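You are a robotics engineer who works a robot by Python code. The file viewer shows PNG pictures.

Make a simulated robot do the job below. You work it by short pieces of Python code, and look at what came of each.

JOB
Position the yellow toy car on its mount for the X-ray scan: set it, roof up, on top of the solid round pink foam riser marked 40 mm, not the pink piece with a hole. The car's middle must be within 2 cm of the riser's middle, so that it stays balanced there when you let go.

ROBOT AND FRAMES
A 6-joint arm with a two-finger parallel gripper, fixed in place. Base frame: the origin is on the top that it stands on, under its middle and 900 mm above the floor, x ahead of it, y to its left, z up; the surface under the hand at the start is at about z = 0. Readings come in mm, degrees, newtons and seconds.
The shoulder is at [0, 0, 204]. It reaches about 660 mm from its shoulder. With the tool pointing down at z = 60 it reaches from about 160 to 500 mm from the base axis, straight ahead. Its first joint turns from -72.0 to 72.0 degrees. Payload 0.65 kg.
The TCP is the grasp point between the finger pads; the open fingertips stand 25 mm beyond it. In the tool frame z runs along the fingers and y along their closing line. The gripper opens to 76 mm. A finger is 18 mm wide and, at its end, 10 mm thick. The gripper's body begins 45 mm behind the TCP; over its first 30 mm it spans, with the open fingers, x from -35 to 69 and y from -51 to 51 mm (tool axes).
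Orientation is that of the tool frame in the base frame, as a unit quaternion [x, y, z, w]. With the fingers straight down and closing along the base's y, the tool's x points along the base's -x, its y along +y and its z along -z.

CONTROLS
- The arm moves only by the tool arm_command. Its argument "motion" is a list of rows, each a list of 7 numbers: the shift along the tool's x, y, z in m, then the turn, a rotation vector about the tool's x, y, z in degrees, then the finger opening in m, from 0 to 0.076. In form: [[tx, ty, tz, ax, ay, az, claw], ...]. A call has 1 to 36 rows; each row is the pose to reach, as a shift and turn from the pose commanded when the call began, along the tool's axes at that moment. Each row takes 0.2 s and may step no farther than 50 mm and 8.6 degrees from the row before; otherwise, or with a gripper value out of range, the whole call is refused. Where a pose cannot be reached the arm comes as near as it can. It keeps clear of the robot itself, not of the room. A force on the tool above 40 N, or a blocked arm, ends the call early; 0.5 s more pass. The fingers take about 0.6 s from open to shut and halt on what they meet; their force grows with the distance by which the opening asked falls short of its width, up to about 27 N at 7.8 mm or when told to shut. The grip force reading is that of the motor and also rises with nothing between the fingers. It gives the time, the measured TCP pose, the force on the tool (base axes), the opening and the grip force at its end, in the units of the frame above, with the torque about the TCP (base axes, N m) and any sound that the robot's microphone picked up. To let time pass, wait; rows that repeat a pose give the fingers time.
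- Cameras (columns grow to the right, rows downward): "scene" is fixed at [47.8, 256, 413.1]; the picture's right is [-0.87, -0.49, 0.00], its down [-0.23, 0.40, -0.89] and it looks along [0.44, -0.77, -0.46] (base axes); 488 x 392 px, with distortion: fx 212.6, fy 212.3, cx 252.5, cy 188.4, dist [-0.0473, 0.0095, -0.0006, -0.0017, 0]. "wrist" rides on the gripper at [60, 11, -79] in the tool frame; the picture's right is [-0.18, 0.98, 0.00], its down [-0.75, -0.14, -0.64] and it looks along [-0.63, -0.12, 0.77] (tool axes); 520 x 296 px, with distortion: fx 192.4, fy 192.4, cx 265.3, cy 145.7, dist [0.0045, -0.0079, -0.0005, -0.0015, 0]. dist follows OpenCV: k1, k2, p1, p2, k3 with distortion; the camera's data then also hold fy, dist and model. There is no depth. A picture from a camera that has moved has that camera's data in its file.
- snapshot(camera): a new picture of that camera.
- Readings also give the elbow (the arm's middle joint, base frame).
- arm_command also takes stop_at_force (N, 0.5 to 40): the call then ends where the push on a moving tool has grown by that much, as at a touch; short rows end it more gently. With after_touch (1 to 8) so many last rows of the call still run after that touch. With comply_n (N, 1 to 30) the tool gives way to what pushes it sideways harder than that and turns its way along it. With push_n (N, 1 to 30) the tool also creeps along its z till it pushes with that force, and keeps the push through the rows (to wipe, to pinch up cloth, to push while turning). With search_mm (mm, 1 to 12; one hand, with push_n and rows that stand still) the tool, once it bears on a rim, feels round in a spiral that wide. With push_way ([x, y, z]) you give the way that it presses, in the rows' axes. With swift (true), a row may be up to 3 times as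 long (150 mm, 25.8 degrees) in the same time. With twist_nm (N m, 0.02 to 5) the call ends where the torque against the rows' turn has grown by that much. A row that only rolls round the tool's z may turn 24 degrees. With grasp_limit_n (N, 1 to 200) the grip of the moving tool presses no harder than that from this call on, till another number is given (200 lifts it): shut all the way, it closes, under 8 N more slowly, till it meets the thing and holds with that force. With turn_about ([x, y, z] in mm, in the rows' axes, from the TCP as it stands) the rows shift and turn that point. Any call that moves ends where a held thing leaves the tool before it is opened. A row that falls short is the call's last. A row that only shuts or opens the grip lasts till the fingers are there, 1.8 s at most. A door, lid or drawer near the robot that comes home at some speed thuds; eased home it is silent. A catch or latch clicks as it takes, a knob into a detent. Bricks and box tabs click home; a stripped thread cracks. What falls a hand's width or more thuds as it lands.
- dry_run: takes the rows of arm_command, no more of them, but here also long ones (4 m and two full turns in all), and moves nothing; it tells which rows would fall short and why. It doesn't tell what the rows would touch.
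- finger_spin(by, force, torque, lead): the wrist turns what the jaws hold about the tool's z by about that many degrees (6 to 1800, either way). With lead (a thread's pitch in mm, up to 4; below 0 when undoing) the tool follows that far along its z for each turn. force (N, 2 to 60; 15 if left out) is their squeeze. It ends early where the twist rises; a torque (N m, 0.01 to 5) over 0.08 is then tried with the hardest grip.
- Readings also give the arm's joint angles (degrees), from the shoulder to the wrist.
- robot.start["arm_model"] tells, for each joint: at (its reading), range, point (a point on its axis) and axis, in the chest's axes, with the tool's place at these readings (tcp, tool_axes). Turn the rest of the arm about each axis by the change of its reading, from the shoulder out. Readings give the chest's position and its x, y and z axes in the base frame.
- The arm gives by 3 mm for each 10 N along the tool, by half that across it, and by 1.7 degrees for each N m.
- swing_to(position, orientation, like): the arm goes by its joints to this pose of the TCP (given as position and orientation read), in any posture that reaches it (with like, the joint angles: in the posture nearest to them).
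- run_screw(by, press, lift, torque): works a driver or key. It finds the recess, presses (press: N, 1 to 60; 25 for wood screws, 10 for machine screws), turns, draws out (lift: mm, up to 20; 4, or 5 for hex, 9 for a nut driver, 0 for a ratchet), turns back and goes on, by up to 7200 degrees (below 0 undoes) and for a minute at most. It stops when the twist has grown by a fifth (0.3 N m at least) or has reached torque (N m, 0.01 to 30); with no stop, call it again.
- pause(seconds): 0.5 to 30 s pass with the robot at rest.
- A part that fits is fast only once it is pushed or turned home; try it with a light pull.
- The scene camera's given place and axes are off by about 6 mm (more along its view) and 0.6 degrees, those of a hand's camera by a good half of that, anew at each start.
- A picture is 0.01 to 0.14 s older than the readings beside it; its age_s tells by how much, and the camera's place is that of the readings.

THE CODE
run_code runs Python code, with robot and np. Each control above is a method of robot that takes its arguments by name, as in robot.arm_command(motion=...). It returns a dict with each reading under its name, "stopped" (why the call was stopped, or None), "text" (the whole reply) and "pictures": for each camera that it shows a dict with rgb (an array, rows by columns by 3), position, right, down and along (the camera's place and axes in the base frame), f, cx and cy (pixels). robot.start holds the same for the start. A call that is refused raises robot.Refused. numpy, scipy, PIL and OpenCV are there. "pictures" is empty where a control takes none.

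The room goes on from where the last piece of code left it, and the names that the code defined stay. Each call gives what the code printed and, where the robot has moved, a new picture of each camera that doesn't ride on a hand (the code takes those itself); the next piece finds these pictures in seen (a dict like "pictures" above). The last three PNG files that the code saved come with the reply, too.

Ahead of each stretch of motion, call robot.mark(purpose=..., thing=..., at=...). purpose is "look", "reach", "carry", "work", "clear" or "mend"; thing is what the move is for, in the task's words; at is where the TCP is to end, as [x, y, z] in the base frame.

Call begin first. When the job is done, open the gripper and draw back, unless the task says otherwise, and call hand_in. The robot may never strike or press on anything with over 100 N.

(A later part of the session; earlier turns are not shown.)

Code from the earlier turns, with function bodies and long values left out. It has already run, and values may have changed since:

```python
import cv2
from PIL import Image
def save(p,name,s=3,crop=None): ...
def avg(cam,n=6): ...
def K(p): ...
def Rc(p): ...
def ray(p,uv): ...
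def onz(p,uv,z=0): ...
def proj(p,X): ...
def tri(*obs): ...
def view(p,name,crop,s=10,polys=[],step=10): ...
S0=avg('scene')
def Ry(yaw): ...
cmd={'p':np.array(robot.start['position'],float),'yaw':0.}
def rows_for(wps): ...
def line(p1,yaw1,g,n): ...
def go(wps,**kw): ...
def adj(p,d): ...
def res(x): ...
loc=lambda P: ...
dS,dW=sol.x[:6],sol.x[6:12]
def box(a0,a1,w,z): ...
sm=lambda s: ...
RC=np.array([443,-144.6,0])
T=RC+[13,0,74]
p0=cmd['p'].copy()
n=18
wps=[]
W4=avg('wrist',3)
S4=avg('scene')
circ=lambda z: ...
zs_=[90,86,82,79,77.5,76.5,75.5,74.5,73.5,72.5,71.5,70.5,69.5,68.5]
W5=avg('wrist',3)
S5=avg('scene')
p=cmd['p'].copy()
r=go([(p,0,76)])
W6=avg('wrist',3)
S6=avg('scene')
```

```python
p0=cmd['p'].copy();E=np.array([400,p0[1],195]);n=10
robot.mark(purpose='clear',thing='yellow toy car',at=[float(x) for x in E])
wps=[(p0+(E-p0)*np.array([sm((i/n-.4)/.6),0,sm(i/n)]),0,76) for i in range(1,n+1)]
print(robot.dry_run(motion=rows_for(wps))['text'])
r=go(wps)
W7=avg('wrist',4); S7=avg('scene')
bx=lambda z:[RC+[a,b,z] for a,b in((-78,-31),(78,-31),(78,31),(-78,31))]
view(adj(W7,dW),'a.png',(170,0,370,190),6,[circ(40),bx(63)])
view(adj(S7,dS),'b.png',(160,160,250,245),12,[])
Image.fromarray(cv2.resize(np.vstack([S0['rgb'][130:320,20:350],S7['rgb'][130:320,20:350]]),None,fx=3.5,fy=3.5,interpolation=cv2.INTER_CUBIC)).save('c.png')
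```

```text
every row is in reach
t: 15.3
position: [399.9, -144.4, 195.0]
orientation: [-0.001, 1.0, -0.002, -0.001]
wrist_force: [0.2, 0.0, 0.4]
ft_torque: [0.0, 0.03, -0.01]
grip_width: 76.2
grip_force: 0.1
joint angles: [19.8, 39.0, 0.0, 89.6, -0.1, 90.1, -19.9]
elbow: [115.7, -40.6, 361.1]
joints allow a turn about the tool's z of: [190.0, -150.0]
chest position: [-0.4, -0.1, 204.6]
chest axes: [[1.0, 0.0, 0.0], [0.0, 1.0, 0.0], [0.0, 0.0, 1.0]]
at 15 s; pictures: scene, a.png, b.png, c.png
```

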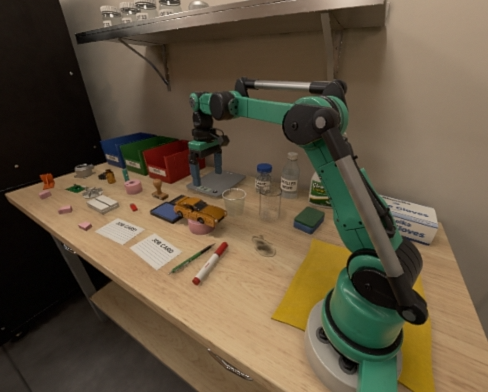

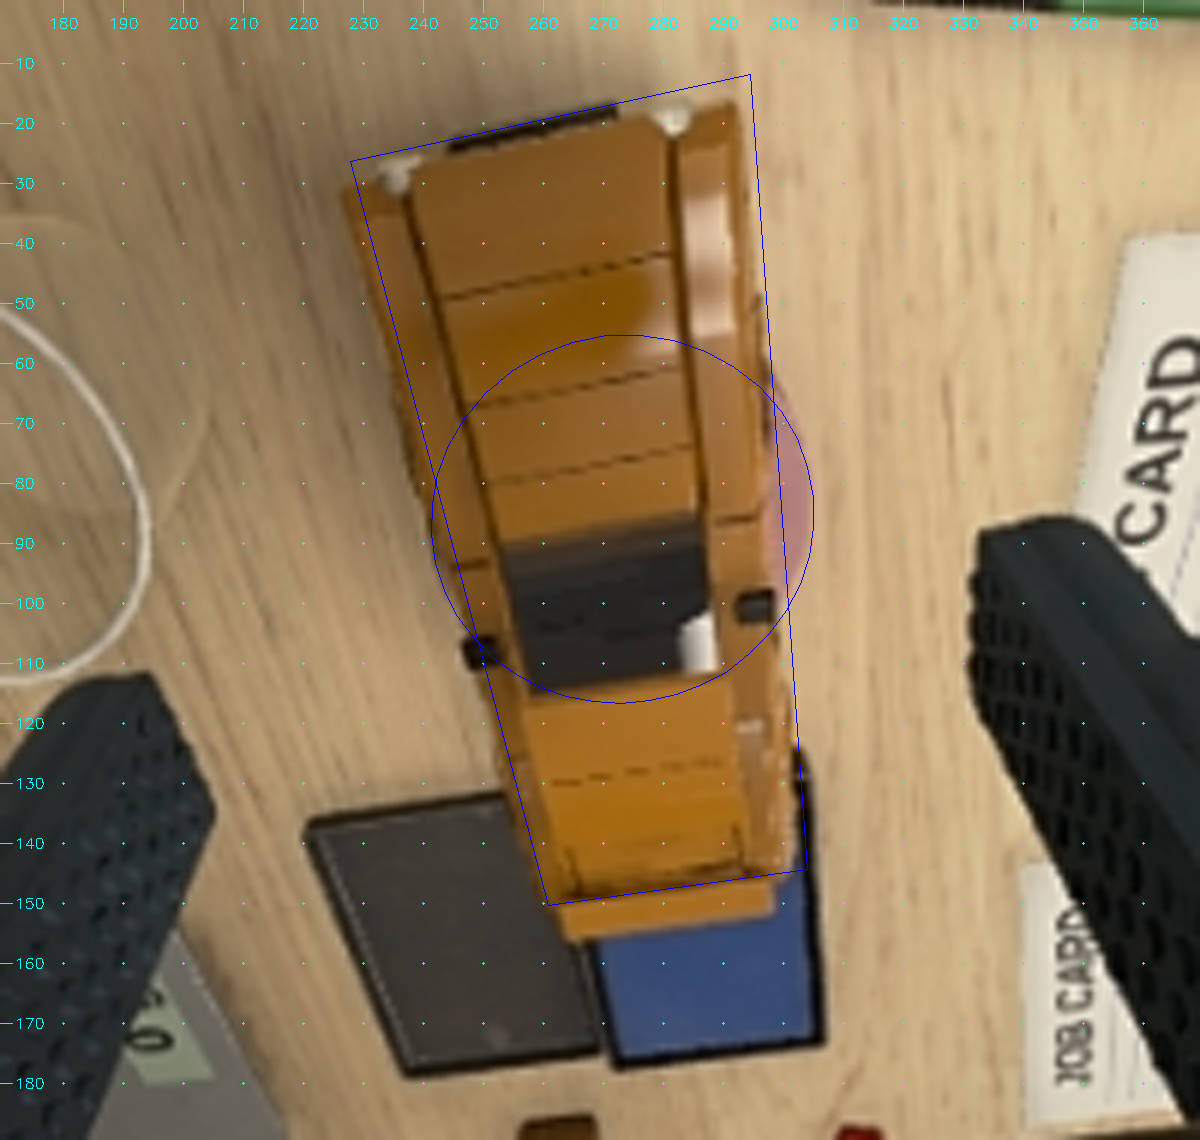

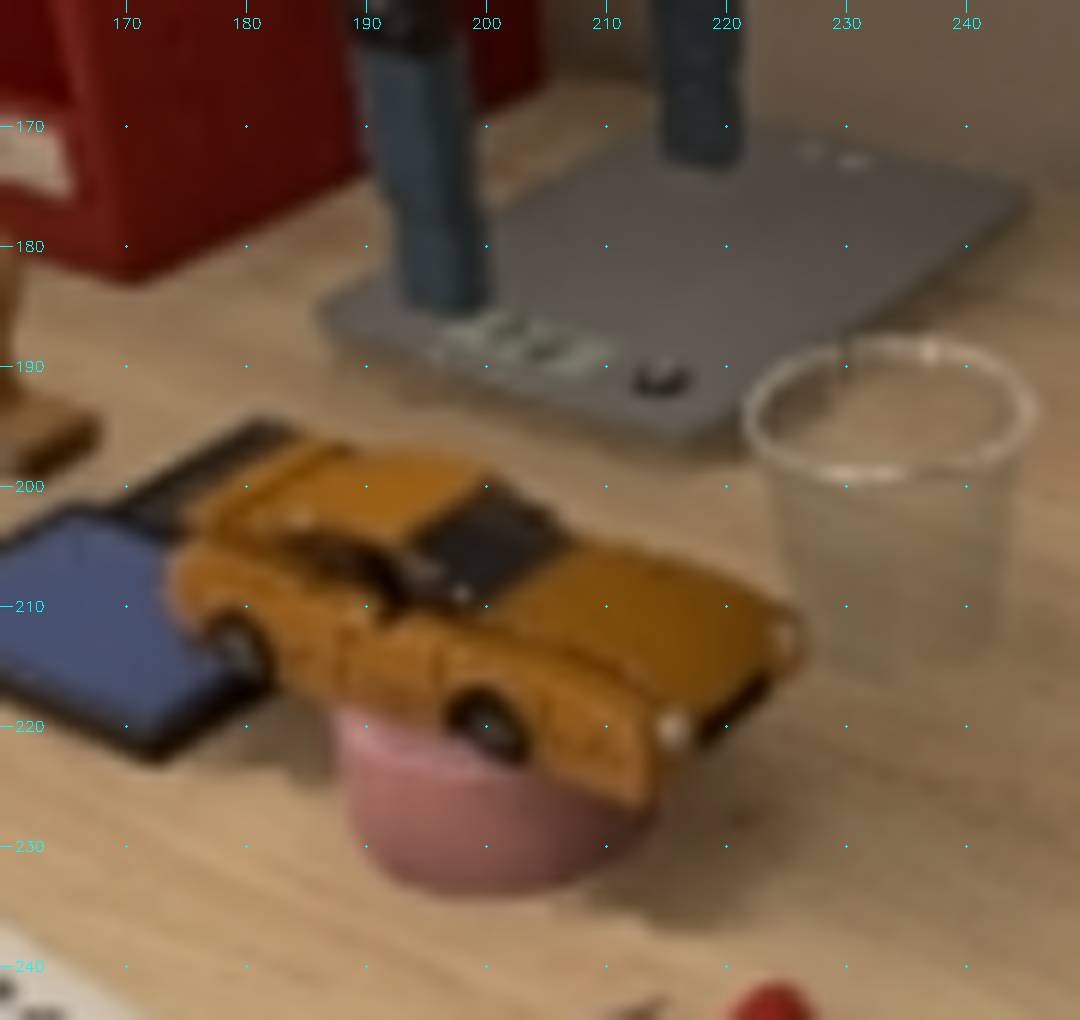

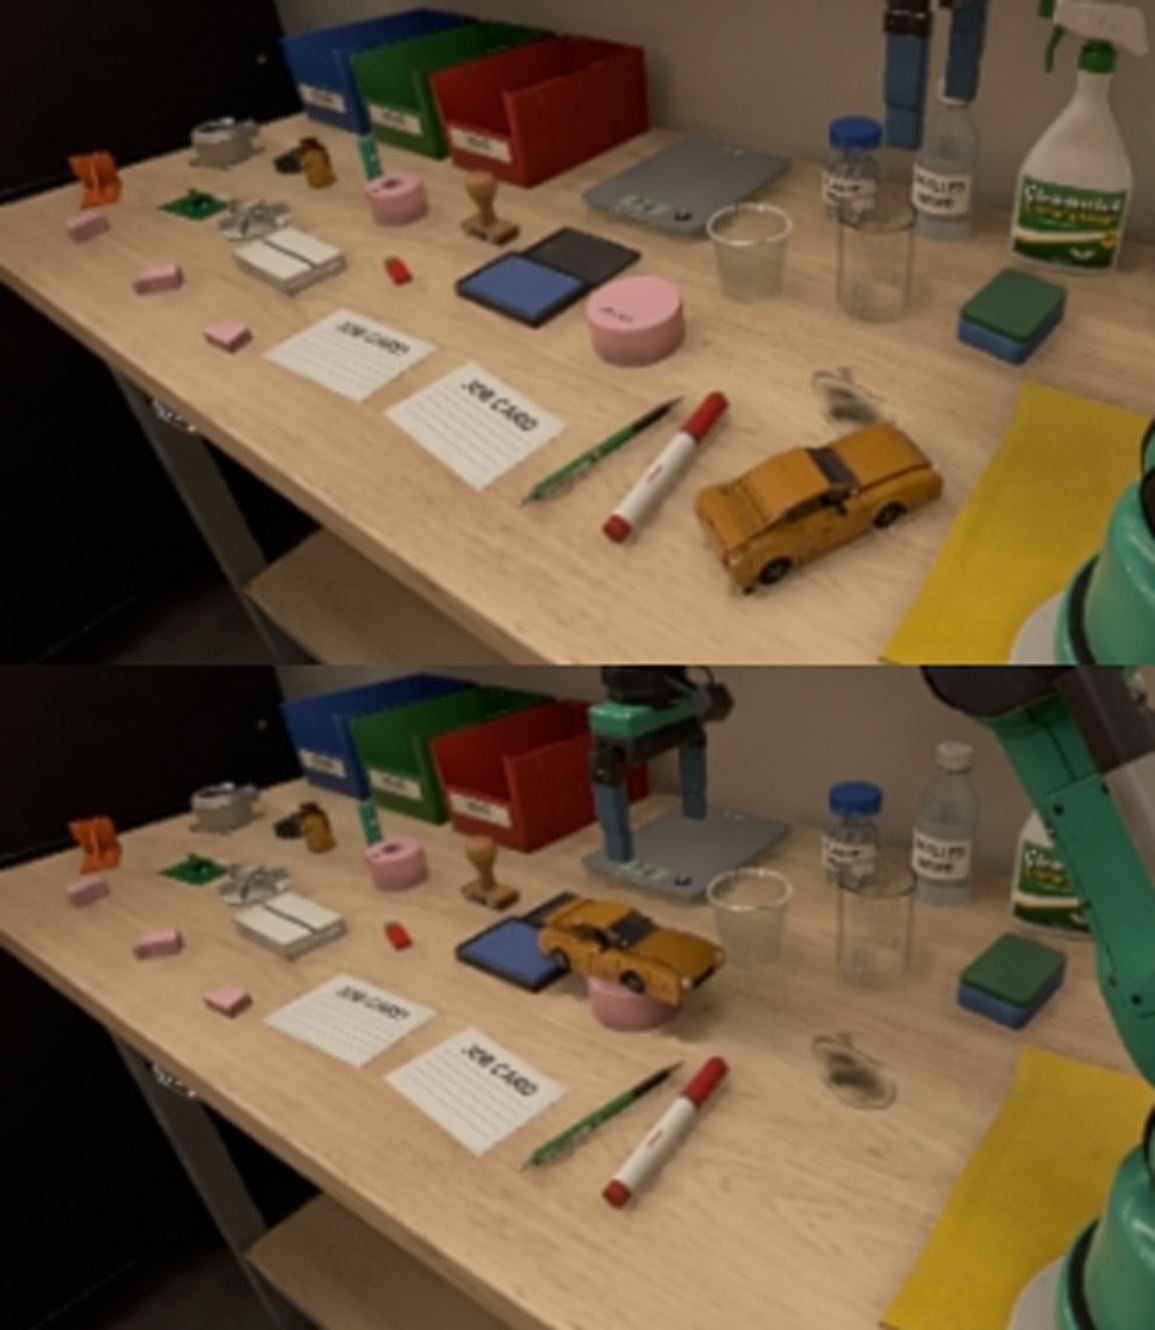

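Request:
hand_in()

```text
Handed in.
```

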